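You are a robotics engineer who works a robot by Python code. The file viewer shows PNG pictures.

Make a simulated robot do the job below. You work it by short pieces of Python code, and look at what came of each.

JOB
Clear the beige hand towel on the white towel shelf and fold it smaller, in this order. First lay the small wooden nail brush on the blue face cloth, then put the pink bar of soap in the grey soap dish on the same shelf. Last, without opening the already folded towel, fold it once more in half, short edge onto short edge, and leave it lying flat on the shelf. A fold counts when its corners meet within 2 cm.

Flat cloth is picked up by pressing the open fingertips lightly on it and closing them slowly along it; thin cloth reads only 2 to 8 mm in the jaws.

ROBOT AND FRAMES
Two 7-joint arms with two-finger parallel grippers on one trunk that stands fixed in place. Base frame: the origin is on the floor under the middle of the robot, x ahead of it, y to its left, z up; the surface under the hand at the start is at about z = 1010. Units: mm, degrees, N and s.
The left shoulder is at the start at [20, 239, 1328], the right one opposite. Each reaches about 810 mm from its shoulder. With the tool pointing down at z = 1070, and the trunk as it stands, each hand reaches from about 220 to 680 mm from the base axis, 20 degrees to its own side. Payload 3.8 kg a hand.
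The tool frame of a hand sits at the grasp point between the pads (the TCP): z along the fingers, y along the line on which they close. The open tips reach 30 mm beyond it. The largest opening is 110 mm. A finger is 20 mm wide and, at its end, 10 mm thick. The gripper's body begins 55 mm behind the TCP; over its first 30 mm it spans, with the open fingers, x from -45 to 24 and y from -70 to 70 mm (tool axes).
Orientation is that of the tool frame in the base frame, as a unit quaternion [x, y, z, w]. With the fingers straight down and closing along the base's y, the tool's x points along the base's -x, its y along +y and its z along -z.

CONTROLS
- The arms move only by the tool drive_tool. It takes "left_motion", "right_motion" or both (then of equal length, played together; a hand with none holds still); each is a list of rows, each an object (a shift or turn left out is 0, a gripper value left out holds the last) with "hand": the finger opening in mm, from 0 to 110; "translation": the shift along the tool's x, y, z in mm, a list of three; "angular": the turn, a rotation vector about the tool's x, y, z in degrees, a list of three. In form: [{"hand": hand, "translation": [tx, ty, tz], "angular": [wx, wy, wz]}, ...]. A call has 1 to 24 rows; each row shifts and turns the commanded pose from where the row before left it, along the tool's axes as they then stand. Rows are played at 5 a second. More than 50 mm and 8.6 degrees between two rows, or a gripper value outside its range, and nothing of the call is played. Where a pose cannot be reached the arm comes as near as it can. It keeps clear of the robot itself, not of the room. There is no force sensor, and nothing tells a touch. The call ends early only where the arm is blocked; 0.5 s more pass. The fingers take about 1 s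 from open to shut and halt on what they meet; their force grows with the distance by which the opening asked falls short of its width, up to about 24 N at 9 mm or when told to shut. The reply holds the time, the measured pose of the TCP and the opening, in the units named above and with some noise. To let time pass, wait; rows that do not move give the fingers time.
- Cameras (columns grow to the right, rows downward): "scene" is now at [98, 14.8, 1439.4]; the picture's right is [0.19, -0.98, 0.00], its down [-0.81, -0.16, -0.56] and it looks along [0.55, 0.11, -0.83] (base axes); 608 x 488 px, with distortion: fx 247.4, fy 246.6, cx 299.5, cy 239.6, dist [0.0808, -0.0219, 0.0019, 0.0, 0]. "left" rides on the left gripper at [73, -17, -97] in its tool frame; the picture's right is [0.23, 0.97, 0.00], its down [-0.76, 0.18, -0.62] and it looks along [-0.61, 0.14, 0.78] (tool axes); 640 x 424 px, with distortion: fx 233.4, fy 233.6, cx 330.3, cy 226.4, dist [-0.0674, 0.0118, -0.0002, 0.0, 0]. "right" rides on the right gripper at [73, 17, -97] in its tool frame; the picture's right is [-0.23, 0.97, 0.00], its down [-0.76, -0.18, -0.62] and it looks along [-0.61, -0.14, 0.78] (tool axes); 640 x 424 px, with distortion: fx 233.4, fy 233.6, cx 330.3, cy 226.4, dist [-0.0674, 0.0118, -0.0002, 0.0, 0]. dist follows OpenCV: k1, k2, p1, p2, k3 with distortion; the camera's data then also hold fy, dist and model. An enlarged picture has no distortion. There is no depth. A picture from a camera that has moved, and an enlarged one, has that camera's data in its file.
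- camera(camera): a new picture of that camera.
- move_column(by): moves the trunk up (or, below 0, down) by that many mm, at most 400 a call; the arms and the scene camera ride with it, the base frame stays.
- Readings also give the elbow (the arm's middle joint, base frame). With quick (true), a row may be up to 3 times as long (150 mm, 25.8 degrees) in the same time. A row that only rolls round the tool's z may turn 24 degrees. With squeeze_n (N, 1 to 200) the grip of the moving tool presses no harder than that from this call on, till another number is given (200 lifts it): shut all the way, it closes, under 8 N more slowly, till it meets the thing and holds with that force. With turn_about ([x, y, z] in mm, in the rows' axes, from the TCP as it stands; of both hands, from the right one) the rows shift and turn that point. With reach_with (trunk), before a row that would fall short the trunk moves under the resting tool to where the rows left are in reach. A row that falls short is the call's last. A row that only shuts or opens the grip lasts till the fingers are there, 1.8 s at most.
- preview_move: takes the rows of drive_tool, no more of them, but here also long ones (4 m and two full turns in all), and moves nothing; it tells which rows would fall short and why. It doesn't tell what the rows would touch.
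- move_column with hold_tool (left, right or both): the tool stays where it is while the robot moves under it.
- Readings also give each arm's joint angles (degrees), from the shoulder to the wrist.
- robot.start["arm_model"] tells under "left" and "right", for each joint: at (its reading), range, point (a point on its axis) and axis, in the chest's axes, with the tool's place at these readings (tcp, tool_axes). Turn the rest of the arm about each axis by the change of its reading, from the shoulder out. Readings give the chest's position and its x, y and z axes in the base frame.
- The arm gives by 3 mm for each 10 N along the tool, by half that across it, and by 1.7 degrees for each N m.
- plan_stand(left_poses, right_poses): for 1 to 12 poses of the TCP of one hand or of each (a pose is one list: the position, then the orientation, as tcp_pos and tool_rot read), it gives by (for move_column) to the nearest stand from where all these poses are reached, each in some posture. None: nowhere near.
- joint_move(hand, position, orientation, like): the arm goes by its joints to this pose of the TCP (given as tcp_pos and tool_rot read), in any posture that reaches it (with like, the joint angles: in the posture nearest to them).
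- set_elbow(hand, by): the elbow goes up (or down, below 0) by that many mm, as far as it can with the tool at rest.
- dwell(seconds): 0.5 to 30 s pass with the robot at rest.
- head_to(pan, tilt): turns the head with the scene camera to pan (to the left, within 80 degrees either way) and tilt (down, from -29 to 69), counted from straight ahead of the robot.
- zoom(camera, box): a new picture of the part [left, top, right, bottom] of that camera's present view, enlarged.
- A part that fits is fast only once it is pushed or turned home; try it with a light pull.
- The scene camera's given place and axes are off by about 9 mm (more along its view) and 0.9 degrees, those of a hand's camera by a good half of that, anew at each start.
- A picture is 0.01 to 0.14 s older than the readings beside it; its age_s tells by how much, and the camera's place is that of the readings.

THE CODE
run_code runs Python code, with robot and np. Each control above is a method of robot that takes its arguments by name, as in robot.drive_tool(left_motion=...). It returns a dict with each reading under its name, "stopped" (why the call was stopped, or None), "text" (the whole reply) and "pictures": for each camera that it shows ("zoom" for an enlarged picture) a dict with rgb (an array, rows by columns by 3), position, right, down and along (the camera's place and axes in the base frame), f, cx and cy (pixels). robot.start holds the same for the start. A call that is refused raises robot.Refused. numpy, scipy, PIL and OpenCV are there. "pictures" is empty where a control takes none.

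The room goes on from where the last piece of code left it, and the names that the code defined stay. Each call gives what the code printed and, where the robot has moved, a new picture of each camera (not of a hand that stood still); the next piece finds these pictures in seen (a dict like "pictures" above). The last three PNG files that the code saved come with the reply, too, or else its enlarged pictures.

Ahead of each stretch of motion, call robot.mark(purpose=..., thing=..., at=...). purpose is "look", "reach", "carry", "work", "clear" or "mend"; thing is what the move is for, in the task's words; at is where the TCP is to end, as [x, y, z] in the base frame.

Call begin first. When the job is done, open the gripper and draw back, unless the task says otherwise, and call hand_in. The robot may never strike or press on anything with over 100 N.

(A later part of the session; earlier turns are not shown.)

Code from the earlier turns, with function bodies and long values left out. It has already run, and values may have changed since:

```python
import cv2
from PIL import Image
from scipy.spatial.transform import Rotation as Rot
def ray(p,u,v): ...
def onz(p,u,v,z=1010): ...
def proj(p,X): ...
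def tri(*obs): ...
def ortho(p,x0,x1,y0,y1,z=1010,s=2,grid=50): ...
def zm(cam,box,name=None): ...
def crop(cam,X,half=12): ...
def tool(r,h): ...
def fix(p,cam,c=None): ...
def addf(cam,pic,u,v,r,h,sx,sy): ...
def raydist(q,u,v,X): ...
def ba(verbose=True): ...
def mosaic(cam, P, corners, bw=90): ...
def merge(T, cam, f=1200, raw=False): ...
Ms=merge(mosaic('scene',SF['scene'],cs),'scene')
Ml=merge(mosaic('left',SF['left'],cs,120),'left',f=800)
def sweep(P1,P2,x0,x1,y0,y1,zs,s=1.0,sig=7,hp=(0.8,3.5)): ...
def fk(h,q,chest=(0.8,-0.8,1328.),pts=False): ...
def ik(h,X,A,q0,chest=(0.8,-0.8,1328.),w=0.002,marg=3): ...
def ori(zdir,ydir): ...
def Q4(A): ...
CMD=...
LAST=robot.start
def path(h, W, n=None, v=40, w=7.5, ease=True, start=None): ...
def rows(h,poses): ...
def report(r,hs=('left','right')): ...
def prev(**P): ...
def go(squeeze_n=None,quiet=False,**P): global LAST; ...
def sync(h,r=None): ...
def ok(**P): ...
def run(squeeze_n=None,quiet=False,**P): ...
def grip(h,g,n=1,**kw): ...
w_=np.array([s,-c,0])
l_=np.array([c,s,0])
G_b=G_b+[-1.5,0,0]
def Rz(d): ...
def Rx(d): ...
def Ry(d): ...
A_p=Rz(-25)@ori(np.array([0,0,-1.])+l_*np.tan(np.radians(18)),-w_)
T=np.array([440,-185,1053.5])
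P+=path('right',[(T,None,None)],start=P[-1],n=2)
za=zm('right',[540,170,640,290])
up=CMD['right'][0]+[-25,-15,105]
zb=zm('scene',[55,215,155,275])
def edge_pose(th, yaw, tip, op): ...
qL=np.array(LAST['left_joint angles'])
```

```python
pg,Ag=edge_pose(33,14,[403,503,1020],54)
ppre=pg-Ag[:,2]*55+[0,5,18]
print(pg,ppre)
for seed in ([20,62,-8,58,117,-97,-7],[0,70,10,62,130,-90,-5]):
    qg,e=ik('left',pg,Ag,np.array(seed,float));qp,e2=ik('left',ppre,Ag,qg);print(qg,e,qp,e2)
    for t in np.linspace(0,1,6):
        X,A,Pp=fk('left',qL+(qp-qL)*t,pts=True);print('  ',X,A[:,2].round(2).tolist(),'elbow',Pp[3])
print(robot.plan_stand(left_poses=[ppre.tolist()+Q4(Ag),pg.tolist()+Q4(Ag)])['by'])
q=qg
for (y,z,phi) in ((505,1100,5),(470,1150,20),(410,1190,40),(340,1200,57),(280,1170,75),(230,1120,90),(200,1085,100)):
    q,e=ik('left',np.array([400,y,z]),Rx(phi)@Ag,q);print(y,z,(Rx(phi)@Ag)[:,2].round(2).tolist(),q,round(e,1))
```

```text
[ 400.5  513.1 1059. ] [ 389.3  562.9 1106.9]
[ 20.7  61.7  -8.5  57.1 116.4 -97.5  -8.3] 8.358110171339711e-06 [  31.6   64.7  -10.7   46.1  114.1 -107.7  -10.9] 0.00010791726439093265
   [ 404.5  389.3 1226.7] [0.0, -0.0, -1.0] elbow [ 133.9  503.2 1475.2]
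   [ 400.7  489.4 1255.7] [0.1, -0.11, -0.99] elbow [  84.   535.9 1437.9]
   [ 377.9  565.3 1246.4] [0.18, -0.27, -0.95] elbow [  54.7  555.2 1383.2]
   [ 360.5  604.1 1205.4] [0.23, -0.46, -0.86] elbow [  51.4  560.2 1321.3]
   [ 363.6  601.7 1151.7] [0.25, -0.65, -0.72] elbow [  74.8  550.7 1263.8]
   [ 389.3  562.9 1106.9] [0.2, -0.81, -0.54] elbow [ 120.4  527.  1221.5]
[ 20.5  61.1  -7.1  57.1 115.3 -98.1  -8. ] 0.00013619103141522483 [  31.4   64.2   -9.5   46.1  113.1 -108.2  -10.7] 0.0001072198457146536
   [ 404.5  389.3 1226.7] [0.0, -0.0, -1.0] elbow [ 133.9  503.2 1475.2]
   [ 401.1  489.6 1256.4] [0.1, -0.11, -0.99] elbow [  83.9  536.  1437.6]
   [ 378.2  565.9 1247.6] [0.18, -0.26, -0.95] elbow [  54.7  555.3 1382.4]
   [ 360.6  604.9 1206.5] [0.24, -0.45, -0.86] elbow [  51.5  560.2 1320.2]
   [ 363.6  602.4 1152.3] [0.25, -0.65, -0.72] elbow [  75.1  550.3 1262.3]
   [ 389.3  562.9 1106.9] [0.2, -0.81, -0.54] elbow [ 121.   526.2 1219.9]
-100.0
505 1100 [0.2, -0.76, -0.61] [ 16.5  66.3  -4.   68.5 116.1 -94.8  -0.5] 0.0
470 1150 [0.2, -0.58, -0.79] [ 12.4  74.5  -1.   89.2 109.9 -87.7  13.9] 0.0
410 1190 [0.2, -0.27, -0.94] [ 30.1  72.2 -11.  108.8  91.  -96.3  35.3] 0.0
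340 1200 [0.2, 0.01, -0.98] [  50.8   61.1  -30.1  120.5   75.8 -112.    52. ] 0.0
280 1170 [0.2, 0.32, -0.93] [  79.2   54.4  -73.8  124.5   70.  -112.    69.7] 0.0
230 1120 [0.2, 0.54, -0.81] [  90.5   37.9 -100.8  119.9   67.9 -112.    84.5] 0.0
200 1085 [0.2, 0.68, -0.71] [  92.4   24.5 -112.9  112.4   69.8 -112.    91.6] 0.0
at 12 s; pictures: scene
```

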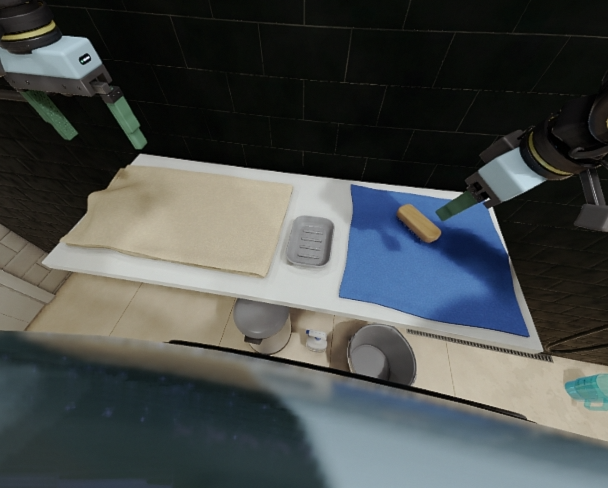

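```python
pg,Ag=edge_pose(34,16,[403,503,1020],54)
_,Apre=edge_pose(38,18,[403,503,1020],54)
ppre=np.array([388,556,1108.])
qp,e=ik('left',ppre,Apre,np.array([20,68,-3,55,117,-100,-7.]));print(qp,e)
robot.mark(purpose='reach',thing='left edge of the beige hand towel, to uncover the pink bar of soap',at=pg.tolist())
try:
    r=robot.joint_move(hand='left',position=ppre.tolist(),orientation=Q4(Apre),like=qp.tolist());LAST=r
    CMD['left']=[ppre,Apre,110.];report(r,['left'])
except robot.Refused as e: print('refused',e)
```

```text
[ 20.   68.2  -4.4  58.2 115.7 -99.4  -3.8] 1.0748621434488305e-05
left tcp [ 389.   556.8 1108.6] err [1.  0.8 0.6] rot err 0.4 grip 110.2 q [20.1, 67.0, -2.9, 58.1, 114.1, -100.3, -3.4] elbow [91.5, 537.6, 1218.5]
t 14.5 stopped None chest [0.1, 1.1, 1329.8]
at 14 s; pictures: scene, left
```

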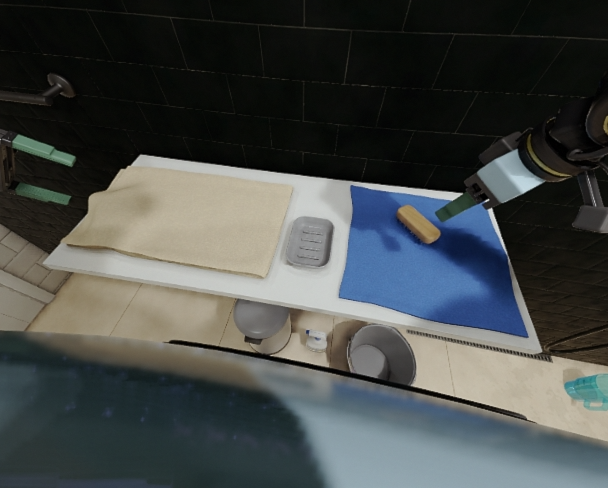

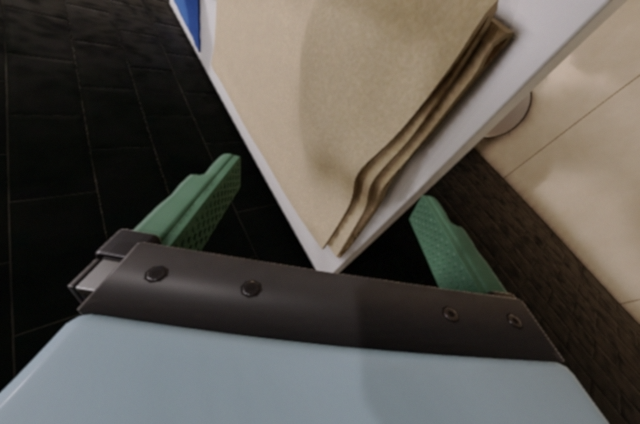

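```python
L1=fix(seen['left'],'left')
T=[zm('left',b) for b in ([300,170,420,270],[330,110,450,200],[380,50,500,140],[420,0,540,90])]
M1=merge(T,'left',f=900);print(M1['rgb'].shape)
Image.fromarray(M1['rgb']).save('a.png')
def level(P,target,f=900,W=1300,H=600):
    # re-project a picture into an upright virtual camera at the same place
    a=np.array(target,float)-P['position'];a/=np.linalg.norm(a);r=np.cross(a,[0,0,1.]);r/=np.linalg.norm(r);d=np.cross(a,r)
    q=dict(position=P['position'],right=r,down=d,along=a,f=f,cx=W/2,cy=H/2)
    u,v=np.meshgrid(np.arange(W),np.arange(H));D=((u-W/2)/f)[...,None]*r+((v-H/2)/f)[...,None]*d+a
    x=D@P['right'];y=D@P['down'];z=D@P['along'];x=x/z;y=y/z;r2=x*x+y*y
    k=P.get('dist',np.zeros(5));kk=1+k[0]*r2+k[1]*r2*r2
    xd=x*kk+2*k[2]*x*y;yd=y*kk+k[2]*(r2+2*y*y)
    U=P['f']*xd+P['cx'];V=P.get('fy',P['f'])*yd+P['cy'];U[(z<=0)|((r2>4.5)&(k[0]!=0))]=-10
    q['rgb']=cv2.remap(np.ascontiguousarray(P['rgb']),U.astype('f4'),V.astype('f4'),cv2.INTER_CUBIC);return q
def bright(im,g=0.75): return (255*(im/255.)**g).astype('u1')
V1=level(M1,[370,530,1025]);im=bright(V1['rgb'])
for x in range(280,541,20):
    u,v=proj(V1,[x,550,1010])[0];cv2.circle(im,(int(u),int(v)),2,(255,0,0),-1);cv2.putText(im,str(x),(int(u)-12,int(v)+16),0,.4,(255,0,0),1)
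Image.fromarray(im).save('b.png');print(L1['position'])
```

```text
(1126, 1115, 3)
[ 302.3  596.3 1180.9]
at 14 s; pictures: a.png, b.png
```

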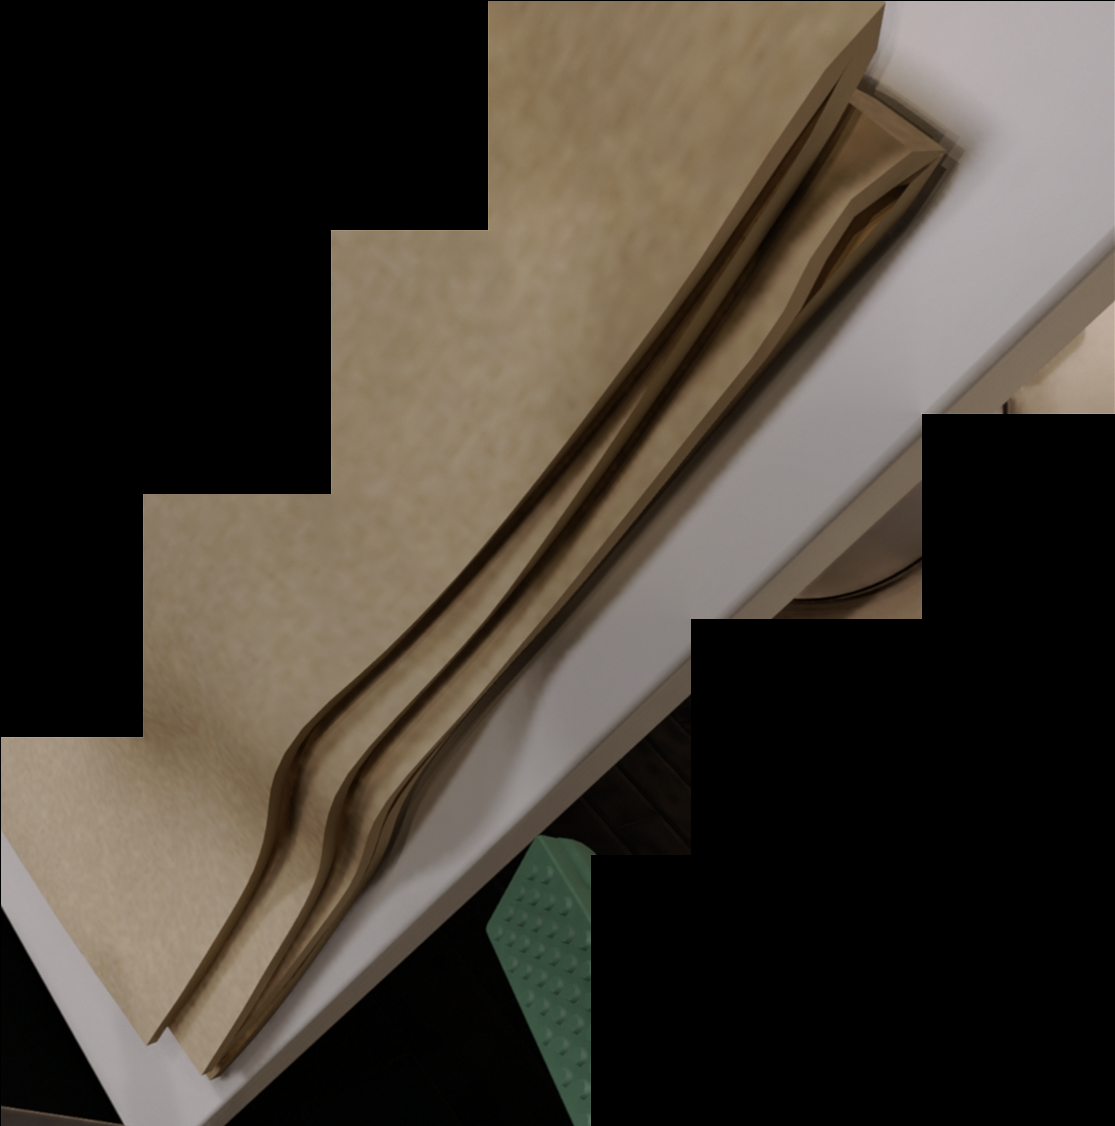

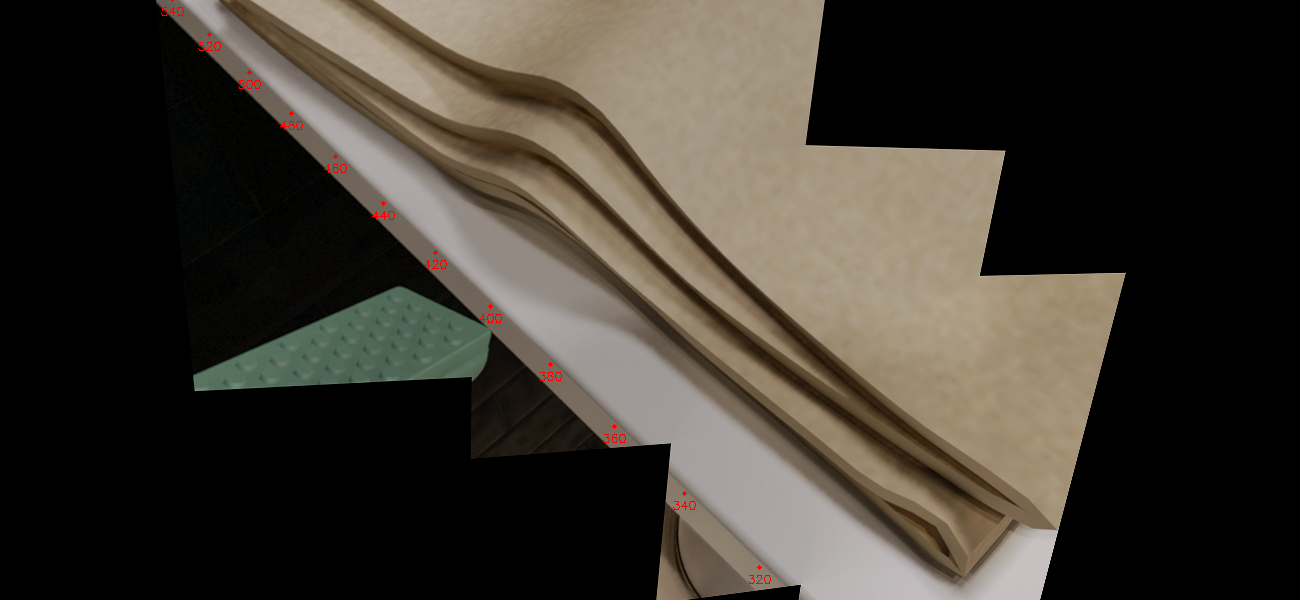

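```python
def ony(p,u,v,y):
    o,r=ray(p,u,v);return o+r*(y-o[1])/r[1]
for y in (520,526,532): print([ony(V1,u,v,y) for u,v in ((470,190),(505,208),(540,225),(580,252))])
print('top',ony(V1,570,88,525))
p1,A1=edge_pose(34,16,[392,546,1024],58)
P=path('left',[(p1,A1,58)],n=5)
print(p1);r=run(left=P)
L2=fix(robot.camera(camera='left')['pictures']['left'],'left')
T=[zm('left',b) for b in ([280,150,400,240],[300,90,420,180],[330,30,450,120])]
M2=merge(T,'left',f=900);V2=level(M2,[400,530,1030]);im=bright(V2['rgb'])
for x in range(340,541,20):
    u,v=proj(V2,[x,550,1010])[0];cv2.circle(im,(int(u),int(v)),2,(255,0,0),-1);cv2.putText(im,str(x),(int(u)-12,int(v)+16),0,.4,(255,0,0),1)
Image.fromarray(im).save('b.png');print(L2['position'])
```

```text
[array([454.5, 520. , 975.3]), array([437. , 520. , 983.2]), array([421.1, 520. , 990.9]), array([405.2, 520. , 995.2])]
[array([442.6, 526. , 991.4]), array([426.4, 526. , 998.8]), array([ 411.8,  526. , 1005.9]), array([ 397.1,  526. , 1009.8])]
[array([ 430.6,  532. , 1007.6]), array([ 415.8,  532. , 1014.3]), array([ 402.4,  532. , 1020.8]), array([ 389. ,  532. , 1024.4])]
top [ 395.7  525.  1062.5]
[ 389.6  554.3 1064.8]
left tcp [ 389.   555.5 1066.4] err [-0.6  1.2  1.6] rot err 0.3 grip 58.4 q [25.0, 61.8, -6.2, 47.8, 111.3, -103.1, -11.8] elbow [109.7, 517.9, 1201.4]
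t 15.9 stopped None chest [0.0, 1.0, 1329.7]
[ 304.2  601.4 1135.2]
at 16 s; pictures: scene, left, b.png
```

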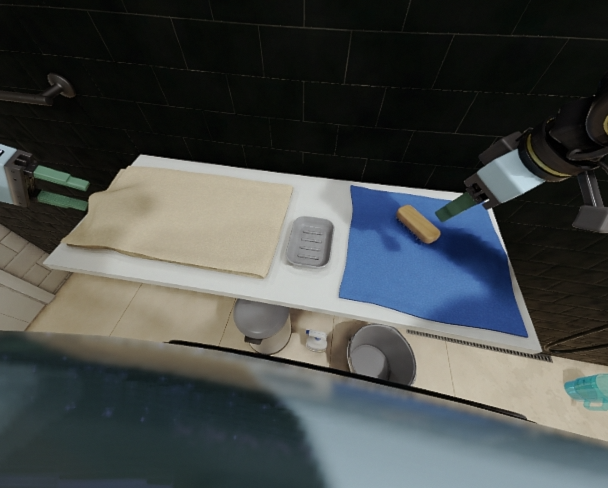

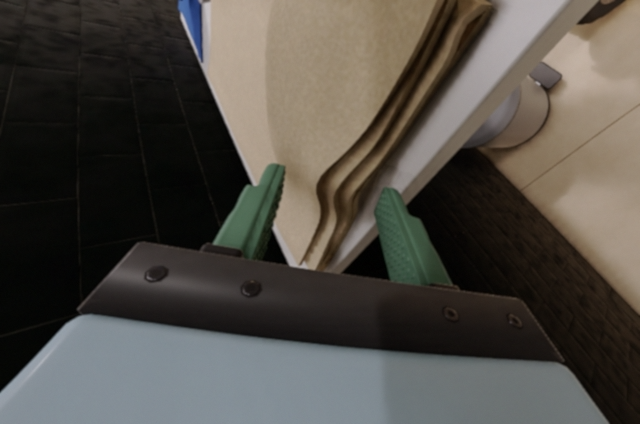

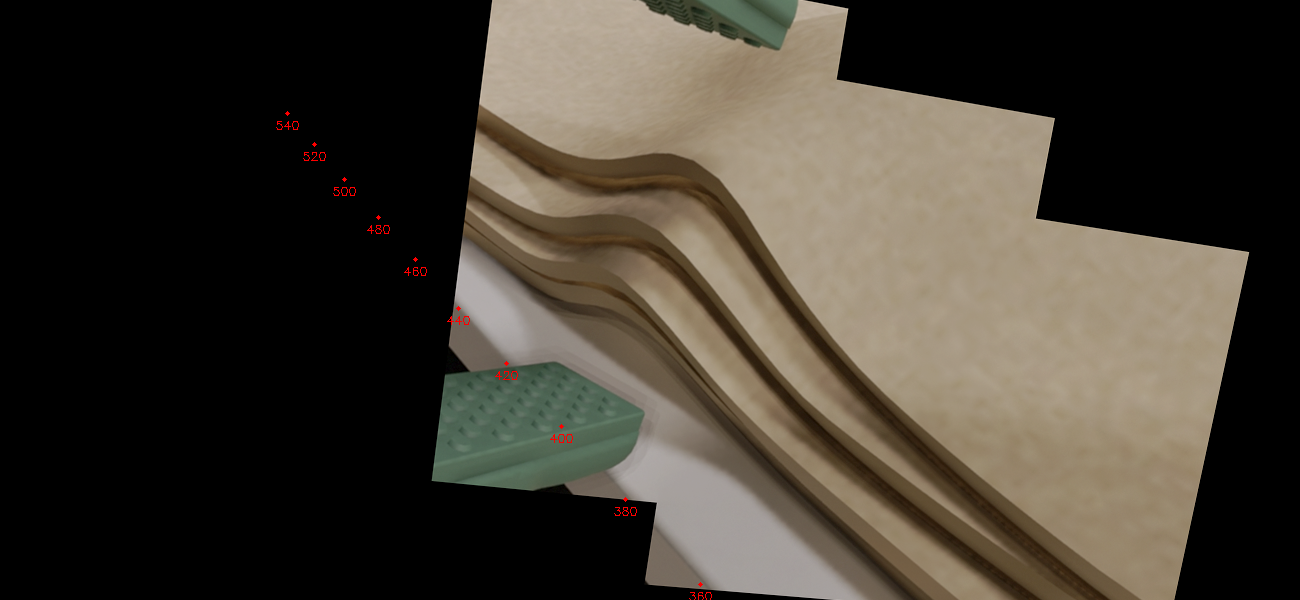

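```python
def plane(P,o,eu,ev,W,H,s):
    u,v=np.meshgrid(np.arange(int(W*s))/s,np.arange(int(H*s))/s)
    X=np.array(o,float)+u[...,None]*np.array(eu,float)+v[...,None]*np.array(ev,float)
    uv=proj(P,X.reshape(-1,3)).reshape(u.shape+(2,)).astype('f4')
    return cv2.remap(np.ascontiguousarray(P['rgb']),uv[...,0],uv[...,1],cv2.INTER_CUBIC)
rowsI=[]
for y in (527,531,535,539):
    t=[]
    for P in (M1,M2):
        im=bright(plane(P,[450,y,1065],[-1,0,0],[0,0,-1],100,60,5),.6)
        for z in range(1010,1065,10): im[(1065-z)*5,::4]=(255,0,0);cv2.putText(im,str(z),(0,(1065-z)*5-2),0,.4,(255,0,0),1)
        for x in range(360,450,20): im[::4,(450-x)*5]=(255,0,0);cv2.putText(im,str(x),((450-x)*5,12),0,.4,(255,0,0),1)
        cv2.putText(im,'y %d'%y,(420,290),0,.6,(0,0,255),1);t.append(im)
    rowsI.append(np.hstack(t))
Image.fromarray(np.vstack(rowsI)).save('a.png')
p,R=tool(LAST,'left')
print([(proj(V2,p+R.apply([sx*9.6,29.8,30]))[0],p+R.apply([sx*9.6,29.8,30])) for sx in (1,-1)])
```

```text
[(array([642.6, 420.1]), array([ 381.9,  545. , 1024.9])), (array([553.3, 368.7]), array([ 400.3,  550.3, 1024.9]))]
at 16 s; pictures: a.png
```

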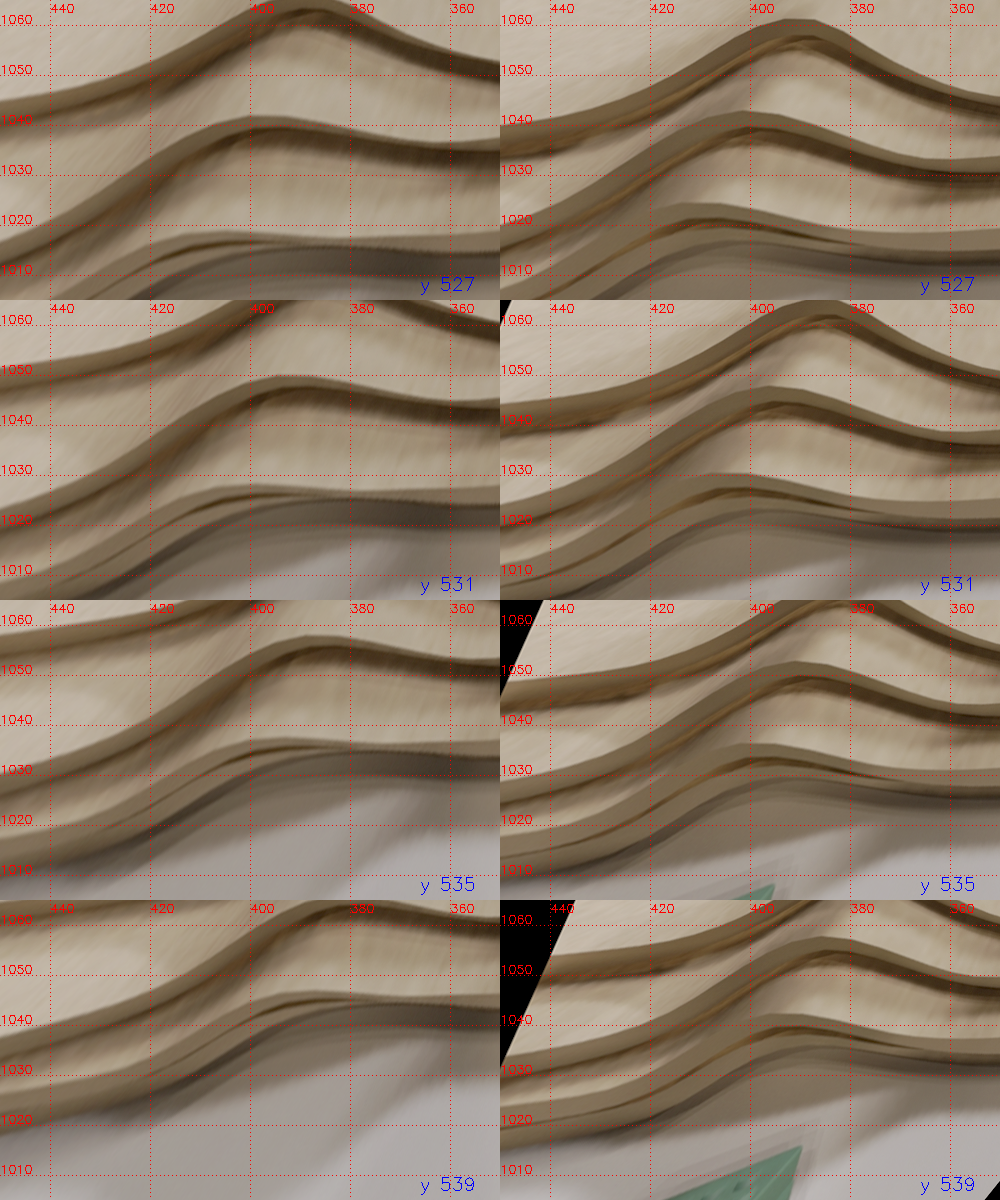

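```python
pa,Aa=edge_pose(25,16,[401,538,1020],58)
pg,Ag=edge_pose(24,16,[405,503,1019.5],58)
P=path('left',[(pa,Aa,58)],n=3)
P+=path('left',[(pg,Ag,58)],n=5,start=P[-1])
print(pg,ik('left',pg,Ag,np.array(LAST['left_joint angles'])))
r=run(left=P)
def lv(cam,boxes,target,name,f=900,W=1000,H=700,g=.75):
    M=merge([zm(cam,b) for b in boxes],cam,f=900);V=level(M,target,f=f,W=W,H=H);Image.fromarray(bright(V['rgb'],g)).save(name);return V
V3=lv('left',([240,130,420,250],[280,50,460,170]),[400,520,1035],'a.png',f=700)
V4=lv('scene',([20,150,140,250],),[400,520,1040],'b.png',f=2000)
```

```text
[ 400.7  518.  1058.2] (array([  22.3,   57.1,   -3.1,   48.9,  117.1, -102.8,  -10.8]), np.float64(2.2875083863427383e-05))
left tcp [ 402.9  518.1 1057.9] err [ 2.2  0.1 -0.3] rot err 0.1 grip 58.4 q [23.4, 56.4, -3.0, 48.1, 115.8, -103.4, -10.8] elbow [118.7, 507.7, 1177.2]
t 17.7 stopped None chest [0.1, 1.1, 1329.7]
at 18 s; pictures: scene, left, a.png, b.png
```

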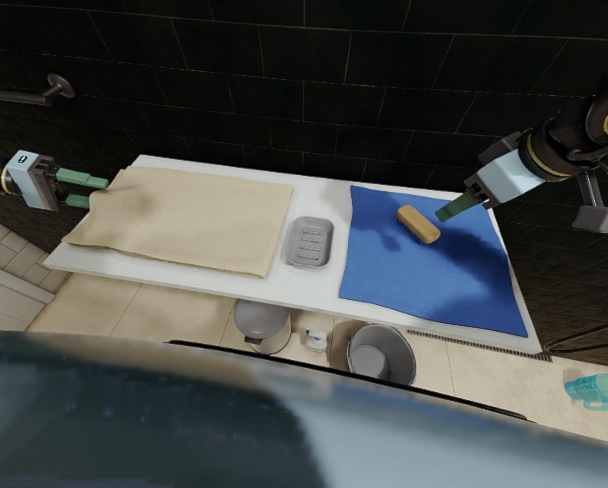

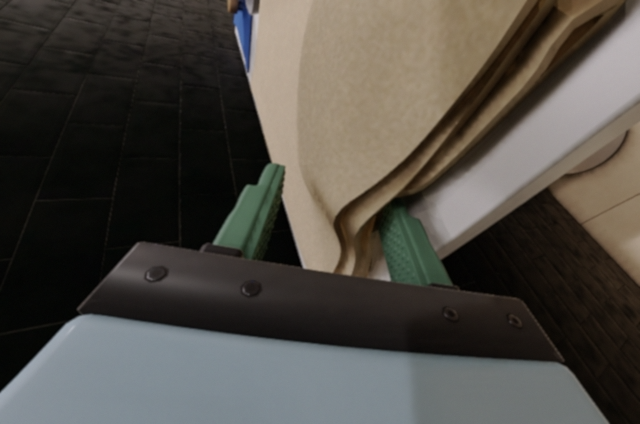

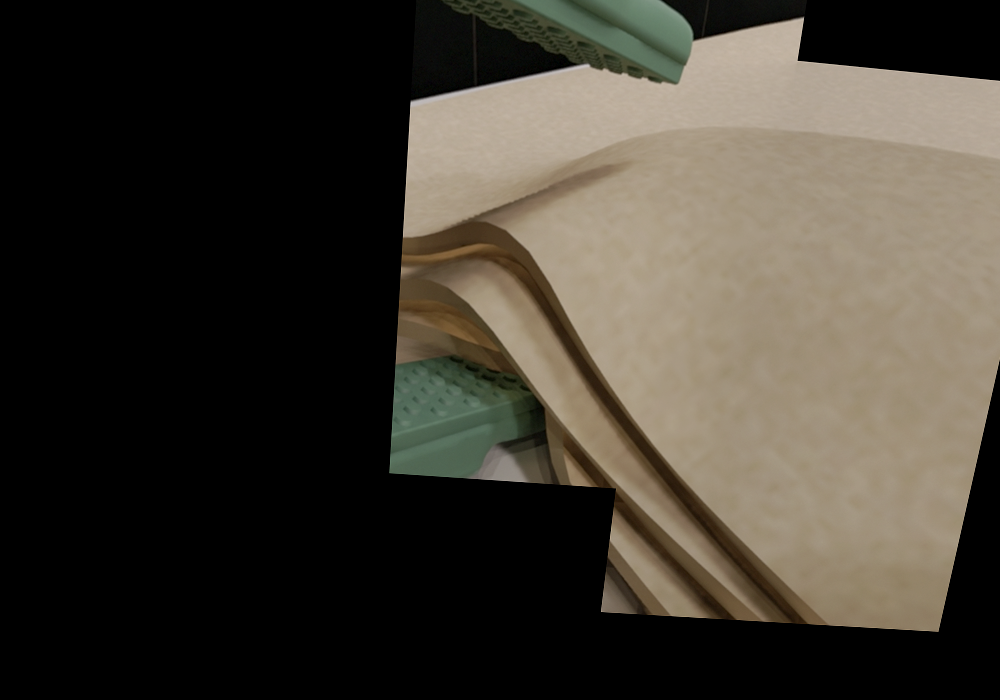

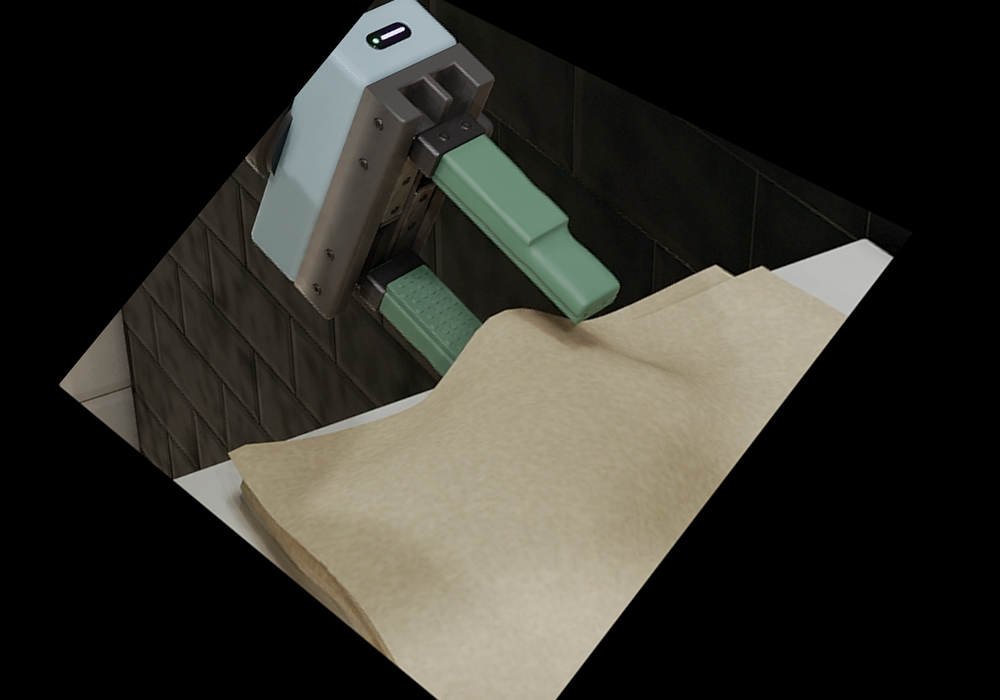

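```python
def intool(h,P,u,v,axis,val,r=None):
    p,R=tool(r or LAST,h);o,d=ray(P,u,v);o=R.inv().apply(o-p);d=R.inv().apply(d)
    return o+d*(val-o[axis])/d[axis]
for u,v in ((450,357),(490,372),(525,392),(545,402)): print(intool('left',V3,u,v,1,29.2))
for u,v in ((485,222),(430,280),(410,310),(410,340)): print([intool('left',V3,u,v,0,x) for x in (-8,0,8)])
zz=zm('left',[320,175,440,275]);Image.fromarray(bright(zz['rgb'],.6)).save('a.png')
V5=lv('left',([380,60,520,200],[460,0,640,130]),[340,520,1025],'b.png',f=700)
```

```text
[-10.2  29.2   9.4]
[-2.  29.2 12.3]
[ 7.  29.2 12. ]
[11.5 29.2 12.4]
[array([-8. ,  1. ,  6.2]), array([ 0. , -1.1, -4.5]), array([  8. ,  -3.1, -15.2])]
[array([-8. , 11.8, -4.9]), array([  0. ,   8.6, -14.4]), array([  8. ,   5.4, -24. ])]
[array([-8. , 17.2, -8.1]), array([  0. ,  13.4, -17.3]), array([  8. ,   9.7, -26.5])]
[array([-8. , 23. , -6.3]), array([  0. ,  18.6, -15.7]), array([  8. ,  14.3, -25.1])]
at 18 s; pictures: a.png, b.png
```

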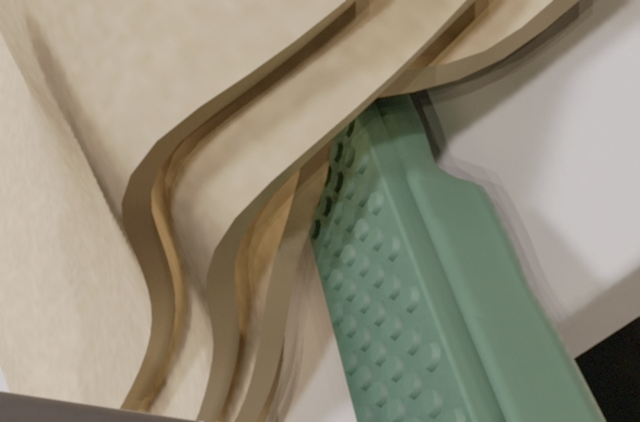

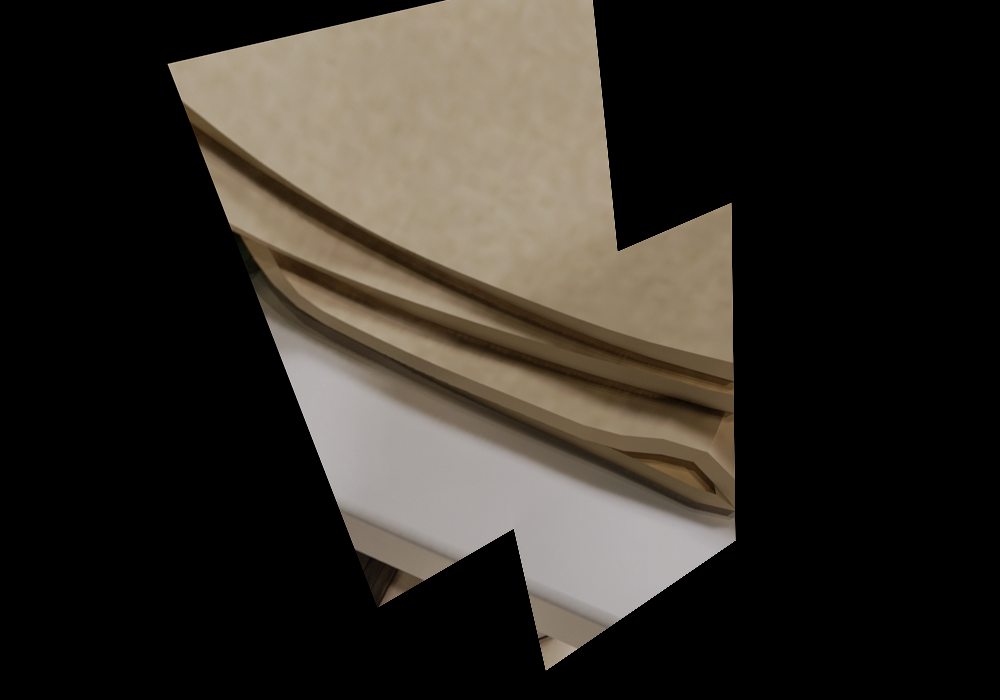

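```python
p,A,g=CMD['left']
P=[[p+A[:,2]*dz,A,gg] for dz,gg in ((1,48),(2,38),(3,28),(3,18),(3,8),(3,0),(3,0),(3,0))]
r=run(left=P,squeeze_n=16)
zz=zm('left',[270,140,420,260]);Image.fromarray(bright(zz['rgb'],.6)).save('a.png')
V4=lv('scene',([20,150,140,250],),[400,520,1040],'b.png',f=2000)
```

```text
left tcp [ 402.6  516.9 1057.6] err [1.1 1.5 0.6] rot err 0.2 grip 14.0 q [22.6, 56.4, -2.5, 49.0, 116.0, -102.9, -10.5] elbow [117.5, 506.1, 1176.5]
t 21.1 stopped None chest [0.1, 1.1, 1329.7]
at 21 s; pictures: scene, left, a.png, b.png
```

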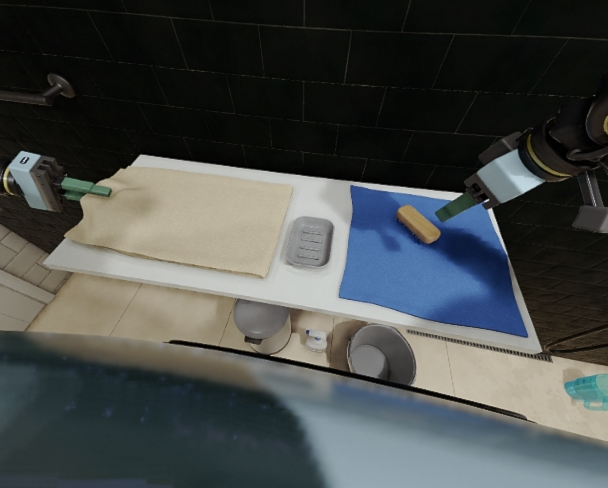

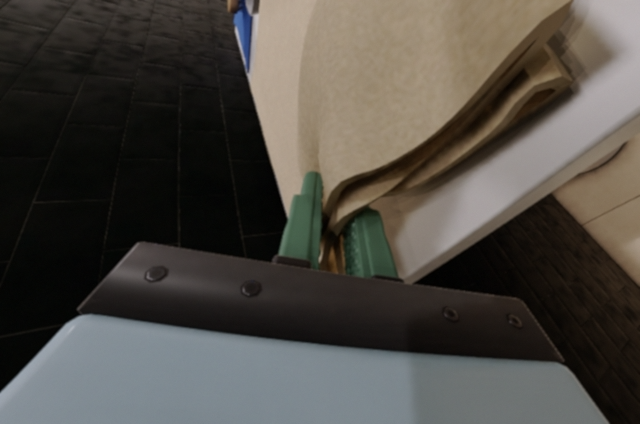

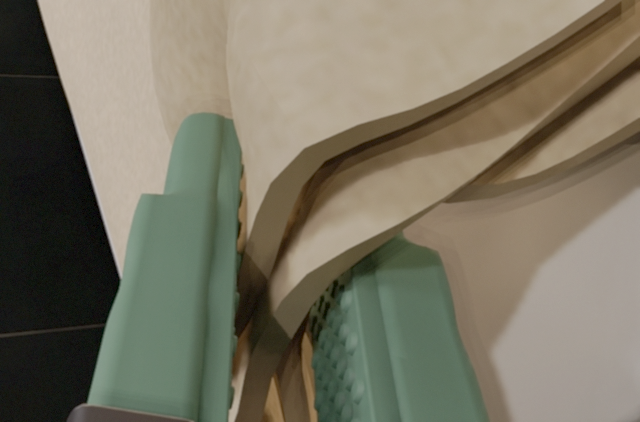

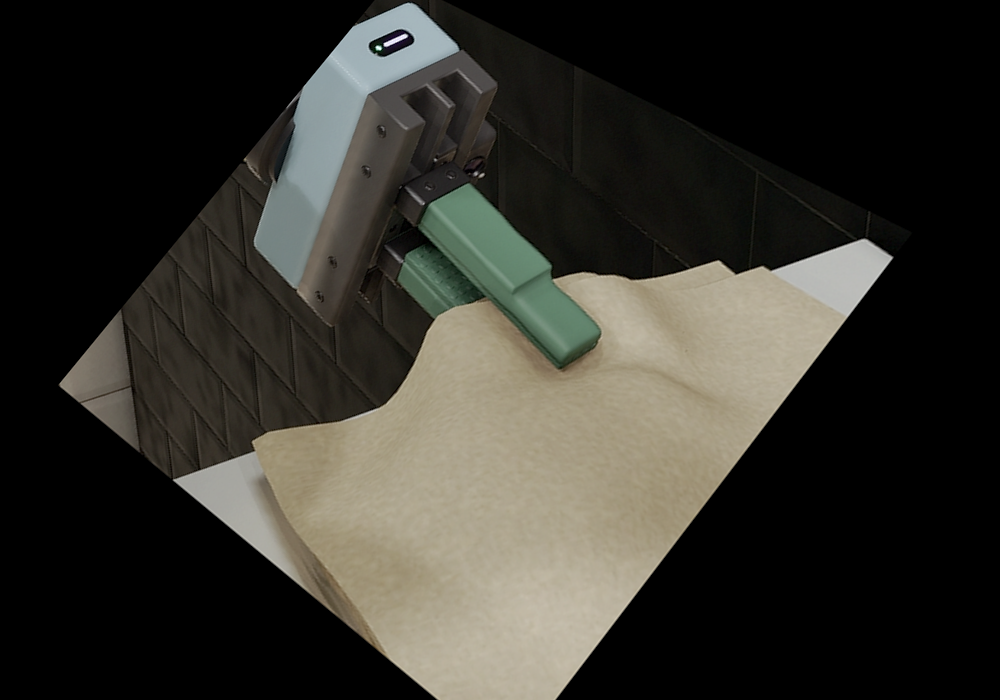

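```python
A0=CMD['left'][1].copy();tip0=CMD['left'][0]+30*A0[:,2];print(tip0)
def tp(tip,A): return np.array(tip,float)-30*A[:,2]
W=[]
for y,z,phi in ((478,1085,8),(445,1128,24),(405,1160,42)):
    A=Rx(phi)@A0;W.append((tp([409,y,z],A),A,0))
P=path('left',W,v=22,w=5.5);print(len(P))
robot.mark(purpose='work',thing='turn back the end of the beige hand towel to uncover the pink bar of soap',at=W[-1][0].tolist())
r=run(left=P)
zz=zm('left',[230,60,560,280]);Image.fromarray(bright(zz['rgb'],.6)).save('a.png')
V4=lv('scene',([20,90,220,280],),[400,430,1090],'b.png',f=1300)
```

```text
[ 409.   489.  1044.8]
11
left tcp [ 400.4  416.6 1186.4] err [-1.   0.2 -0.3] rot err 0.2 grip 11.0 q [20.4, 77.4, -6.0, 107.1, 98.9, -85.4, 30.5] elbow [74.7, 554.4, 1272.4]
t 23.8 stopped None chest [1.0, 0.5, 1328.4]
at 24 s; pictures: scene, left, a.png, b.png
```

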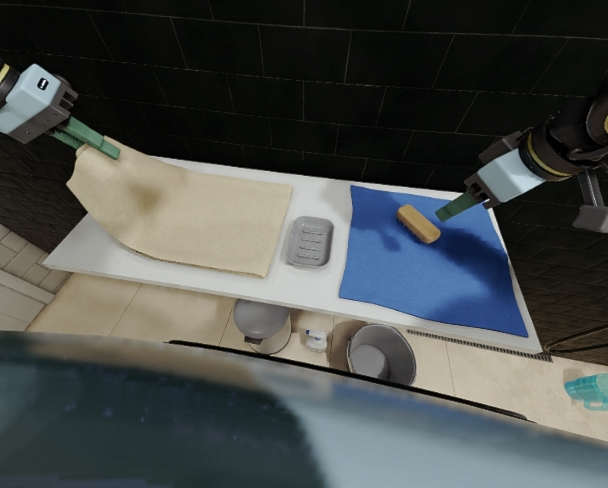

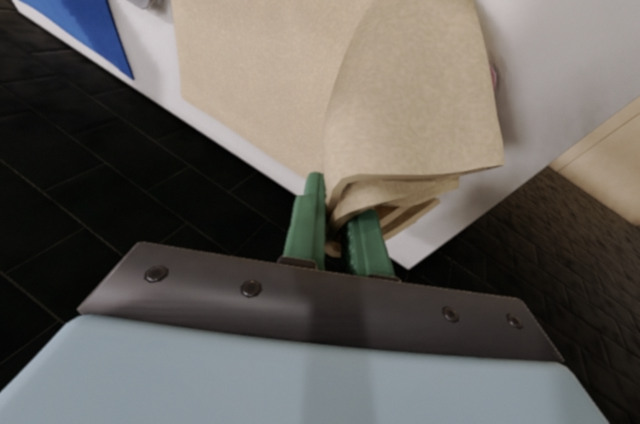

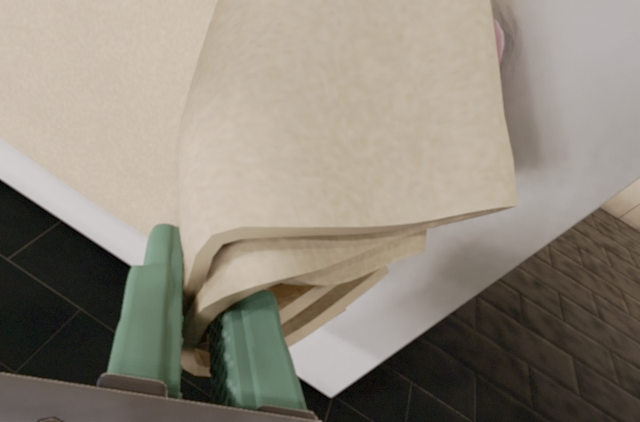

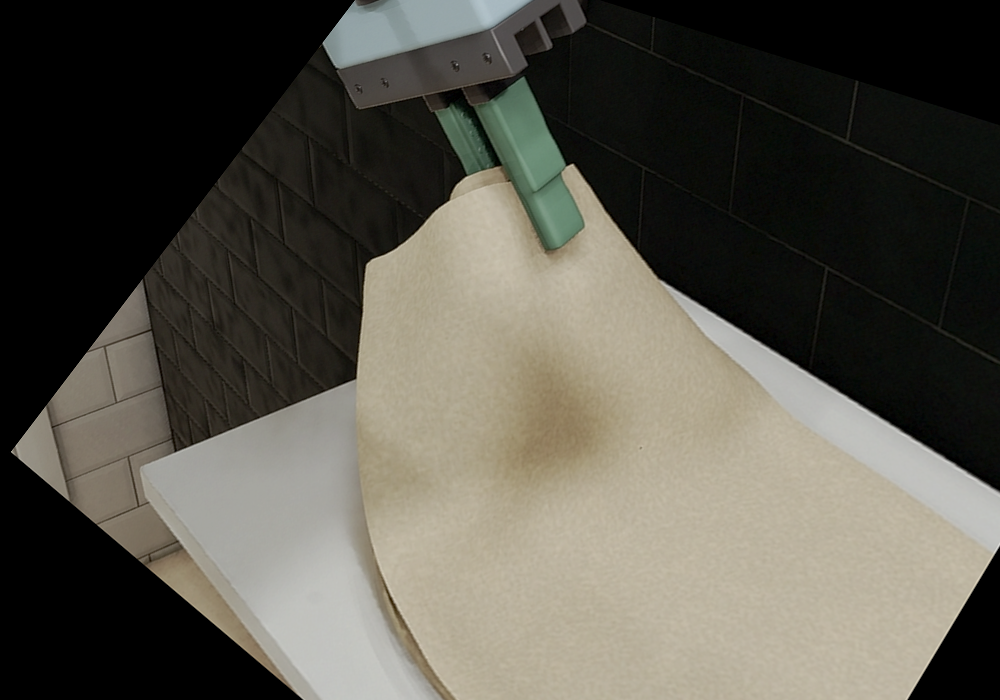

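```python
zz=zm('left',[315,165,465,265]);Image.fromarray(bright(zz['rgb'],.6)).save('a.png')
zz=zm('left',[340,170,420,225]);z2=zm('left',[400,140,510,215]);Image.fromarray(bright(np.vstack([zz['rgb'],z2['rgb']]),.6)).save('b.png')
zz=zm('scene',[55,125,135,205]);z2=zm('scene',[70,200,170,280]);Image.fromarray(bright(np.vstack([cv2.resize(zz['rgb'],(608,608)),cv2.resize(z2['rgb'],(608,486))]),.8)).save('c.png')
print(robot.camera(camera='left')['text'])
```

```text
taken
at 24 s; pictures: a.png, b.png, c.png
```

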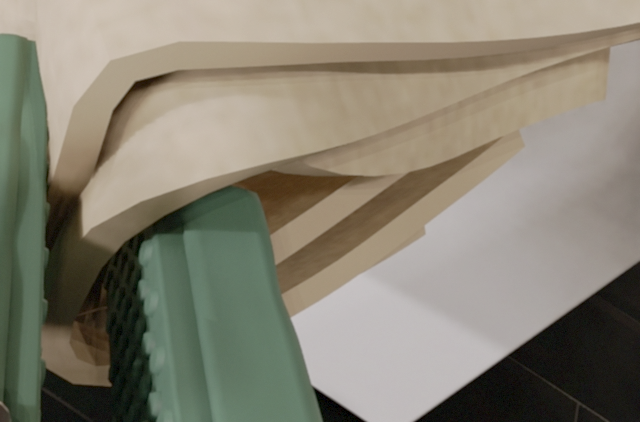

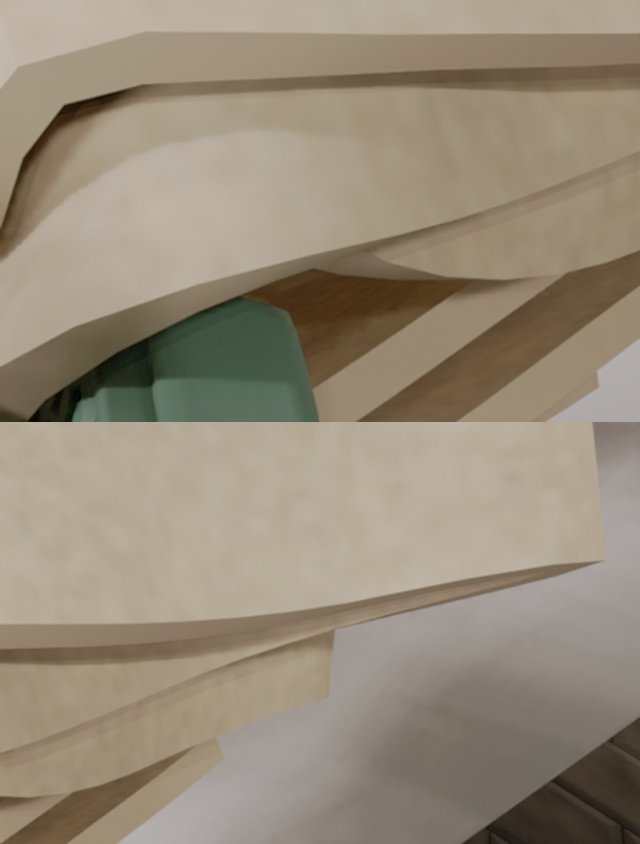

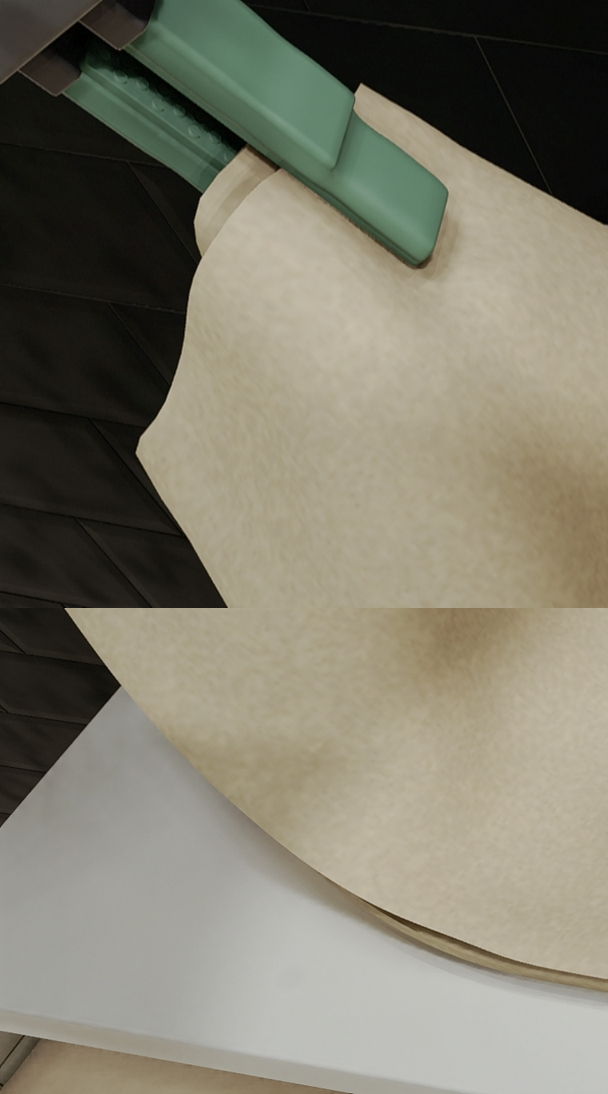

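```python
W=[]
for y,z,phi in ((365,1176,55),(320,1176,70),(280,1155,84)):
    A=Rx(phi)@A0;W.append((tp([409,y,z],A),A,0))
P=path('left',W,v=22,w=5.5);print(len(P))
robot.mark(purpose='work',thing='turn back the end of the beige hand towel to uncover the pink bar of soap',at=W[-1][0].tolist())
r=run(left=P)
V4=lv('scene',([50,80,270,280],),[400,330,1090],'b.png',f=1200)
```

```text
11
left tcp [ 403.3  273.  1182.8] err [1.9 2.4 0.3] rot err 0.4 grip 10.5 q [76.7, 52.4, -68.2, 125.4, 67.8, -115.1, 68.4] elbow [234.6, 476.7, 1288.1]
t 27.1 stopped None chest [1.1, 0.5, 1327.0]
at 27 s; pictures: scene, left, b.png
```

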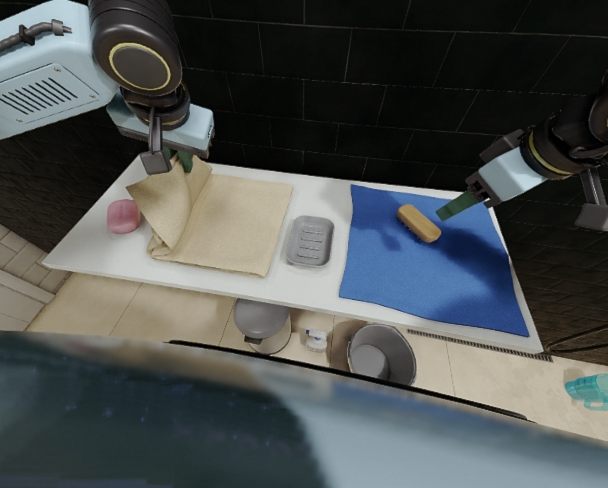

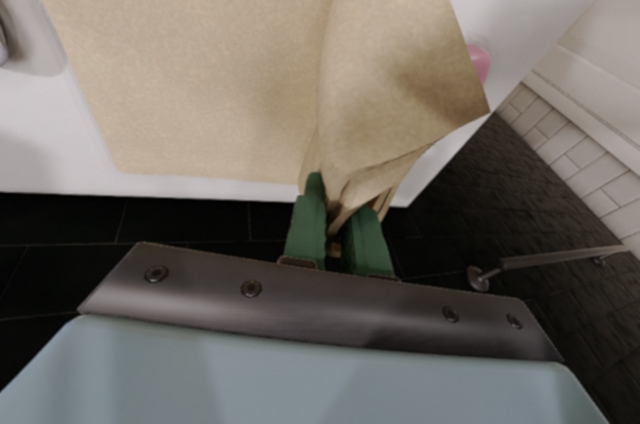

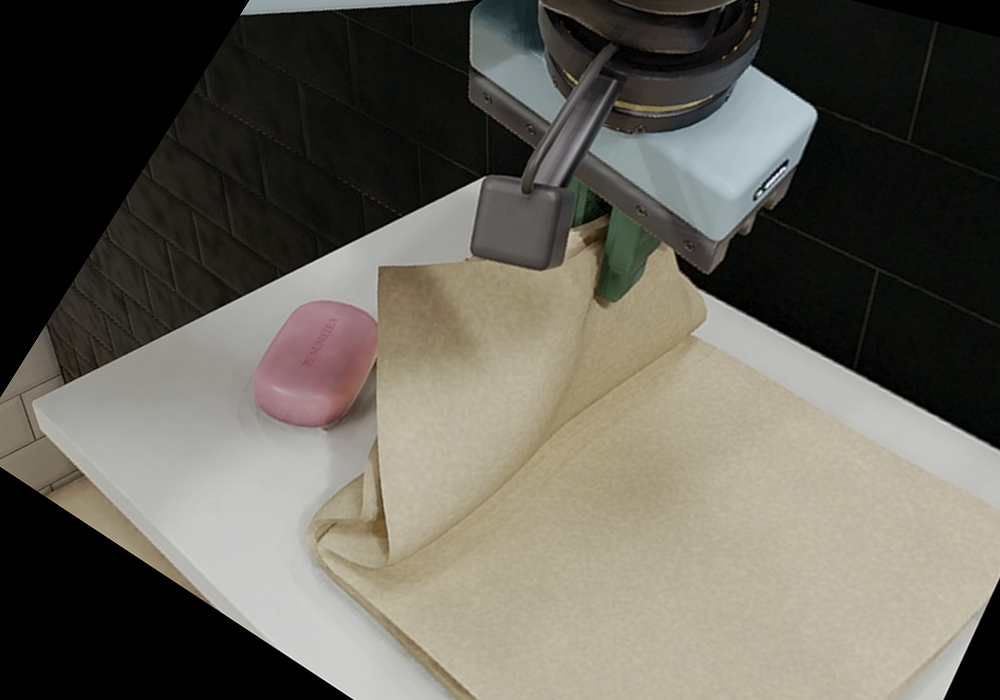

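```python
SC=fix(seen['scene'],'scene');LC=fix(seen['left'],'left')
print('near corner',tri((V4,378,267),(LC,490,112)))
for n,(u,v,z) in {'fold near outer':(310,535,1022),'kink':(388,565,1036),'pleat mid':(545,445,1032),'pleat far':(693,335,1032),'far bulge':(706,318,1050)}.items(): print(n,onz(V4,u,v,z))
Image.fromarray(np.vstack([ortho(SC,241,611,81,561,z=1030,s=1.8),ortho(LC,241,611,81,561,z=1030,s=1.8)])).save('a.png')
Vs=lv('scene',([95,180,165,250],),[372,448,1025],'b.png',f=3000)
zz=zm('left',[270,0,520,250]);Image.fromarray(bright(zz['rgb'],.7)).save('c.png')
for phi in (84,90,96,102):
    A=Rx(phi)@A0;print(phi,ok(left=path('left',[(tp([409,245,1120],Rx((84+phi)/2)@A0),Rx((84+phi)/2)@A0,0),(tp([409,210,1070],A),A,0)],v=22)))
```

```text
near corner (array([ 342.9,  344.8, 1158.5]), [0.0, 0.0])
fold near outer [ 296.3  352.5 1022. ]
kink [ 303.9  302.6 1036. ]
pleat mid [ 413.3  311.1 1032. ]
pleat far [ 536.9  316.1 1032. ]
far bulge [ 534.6  307.5 1050. ]
84 True
90 True
96 True
102 True
at 28 s; pictures: scene, a.png, b.png, c.png
```

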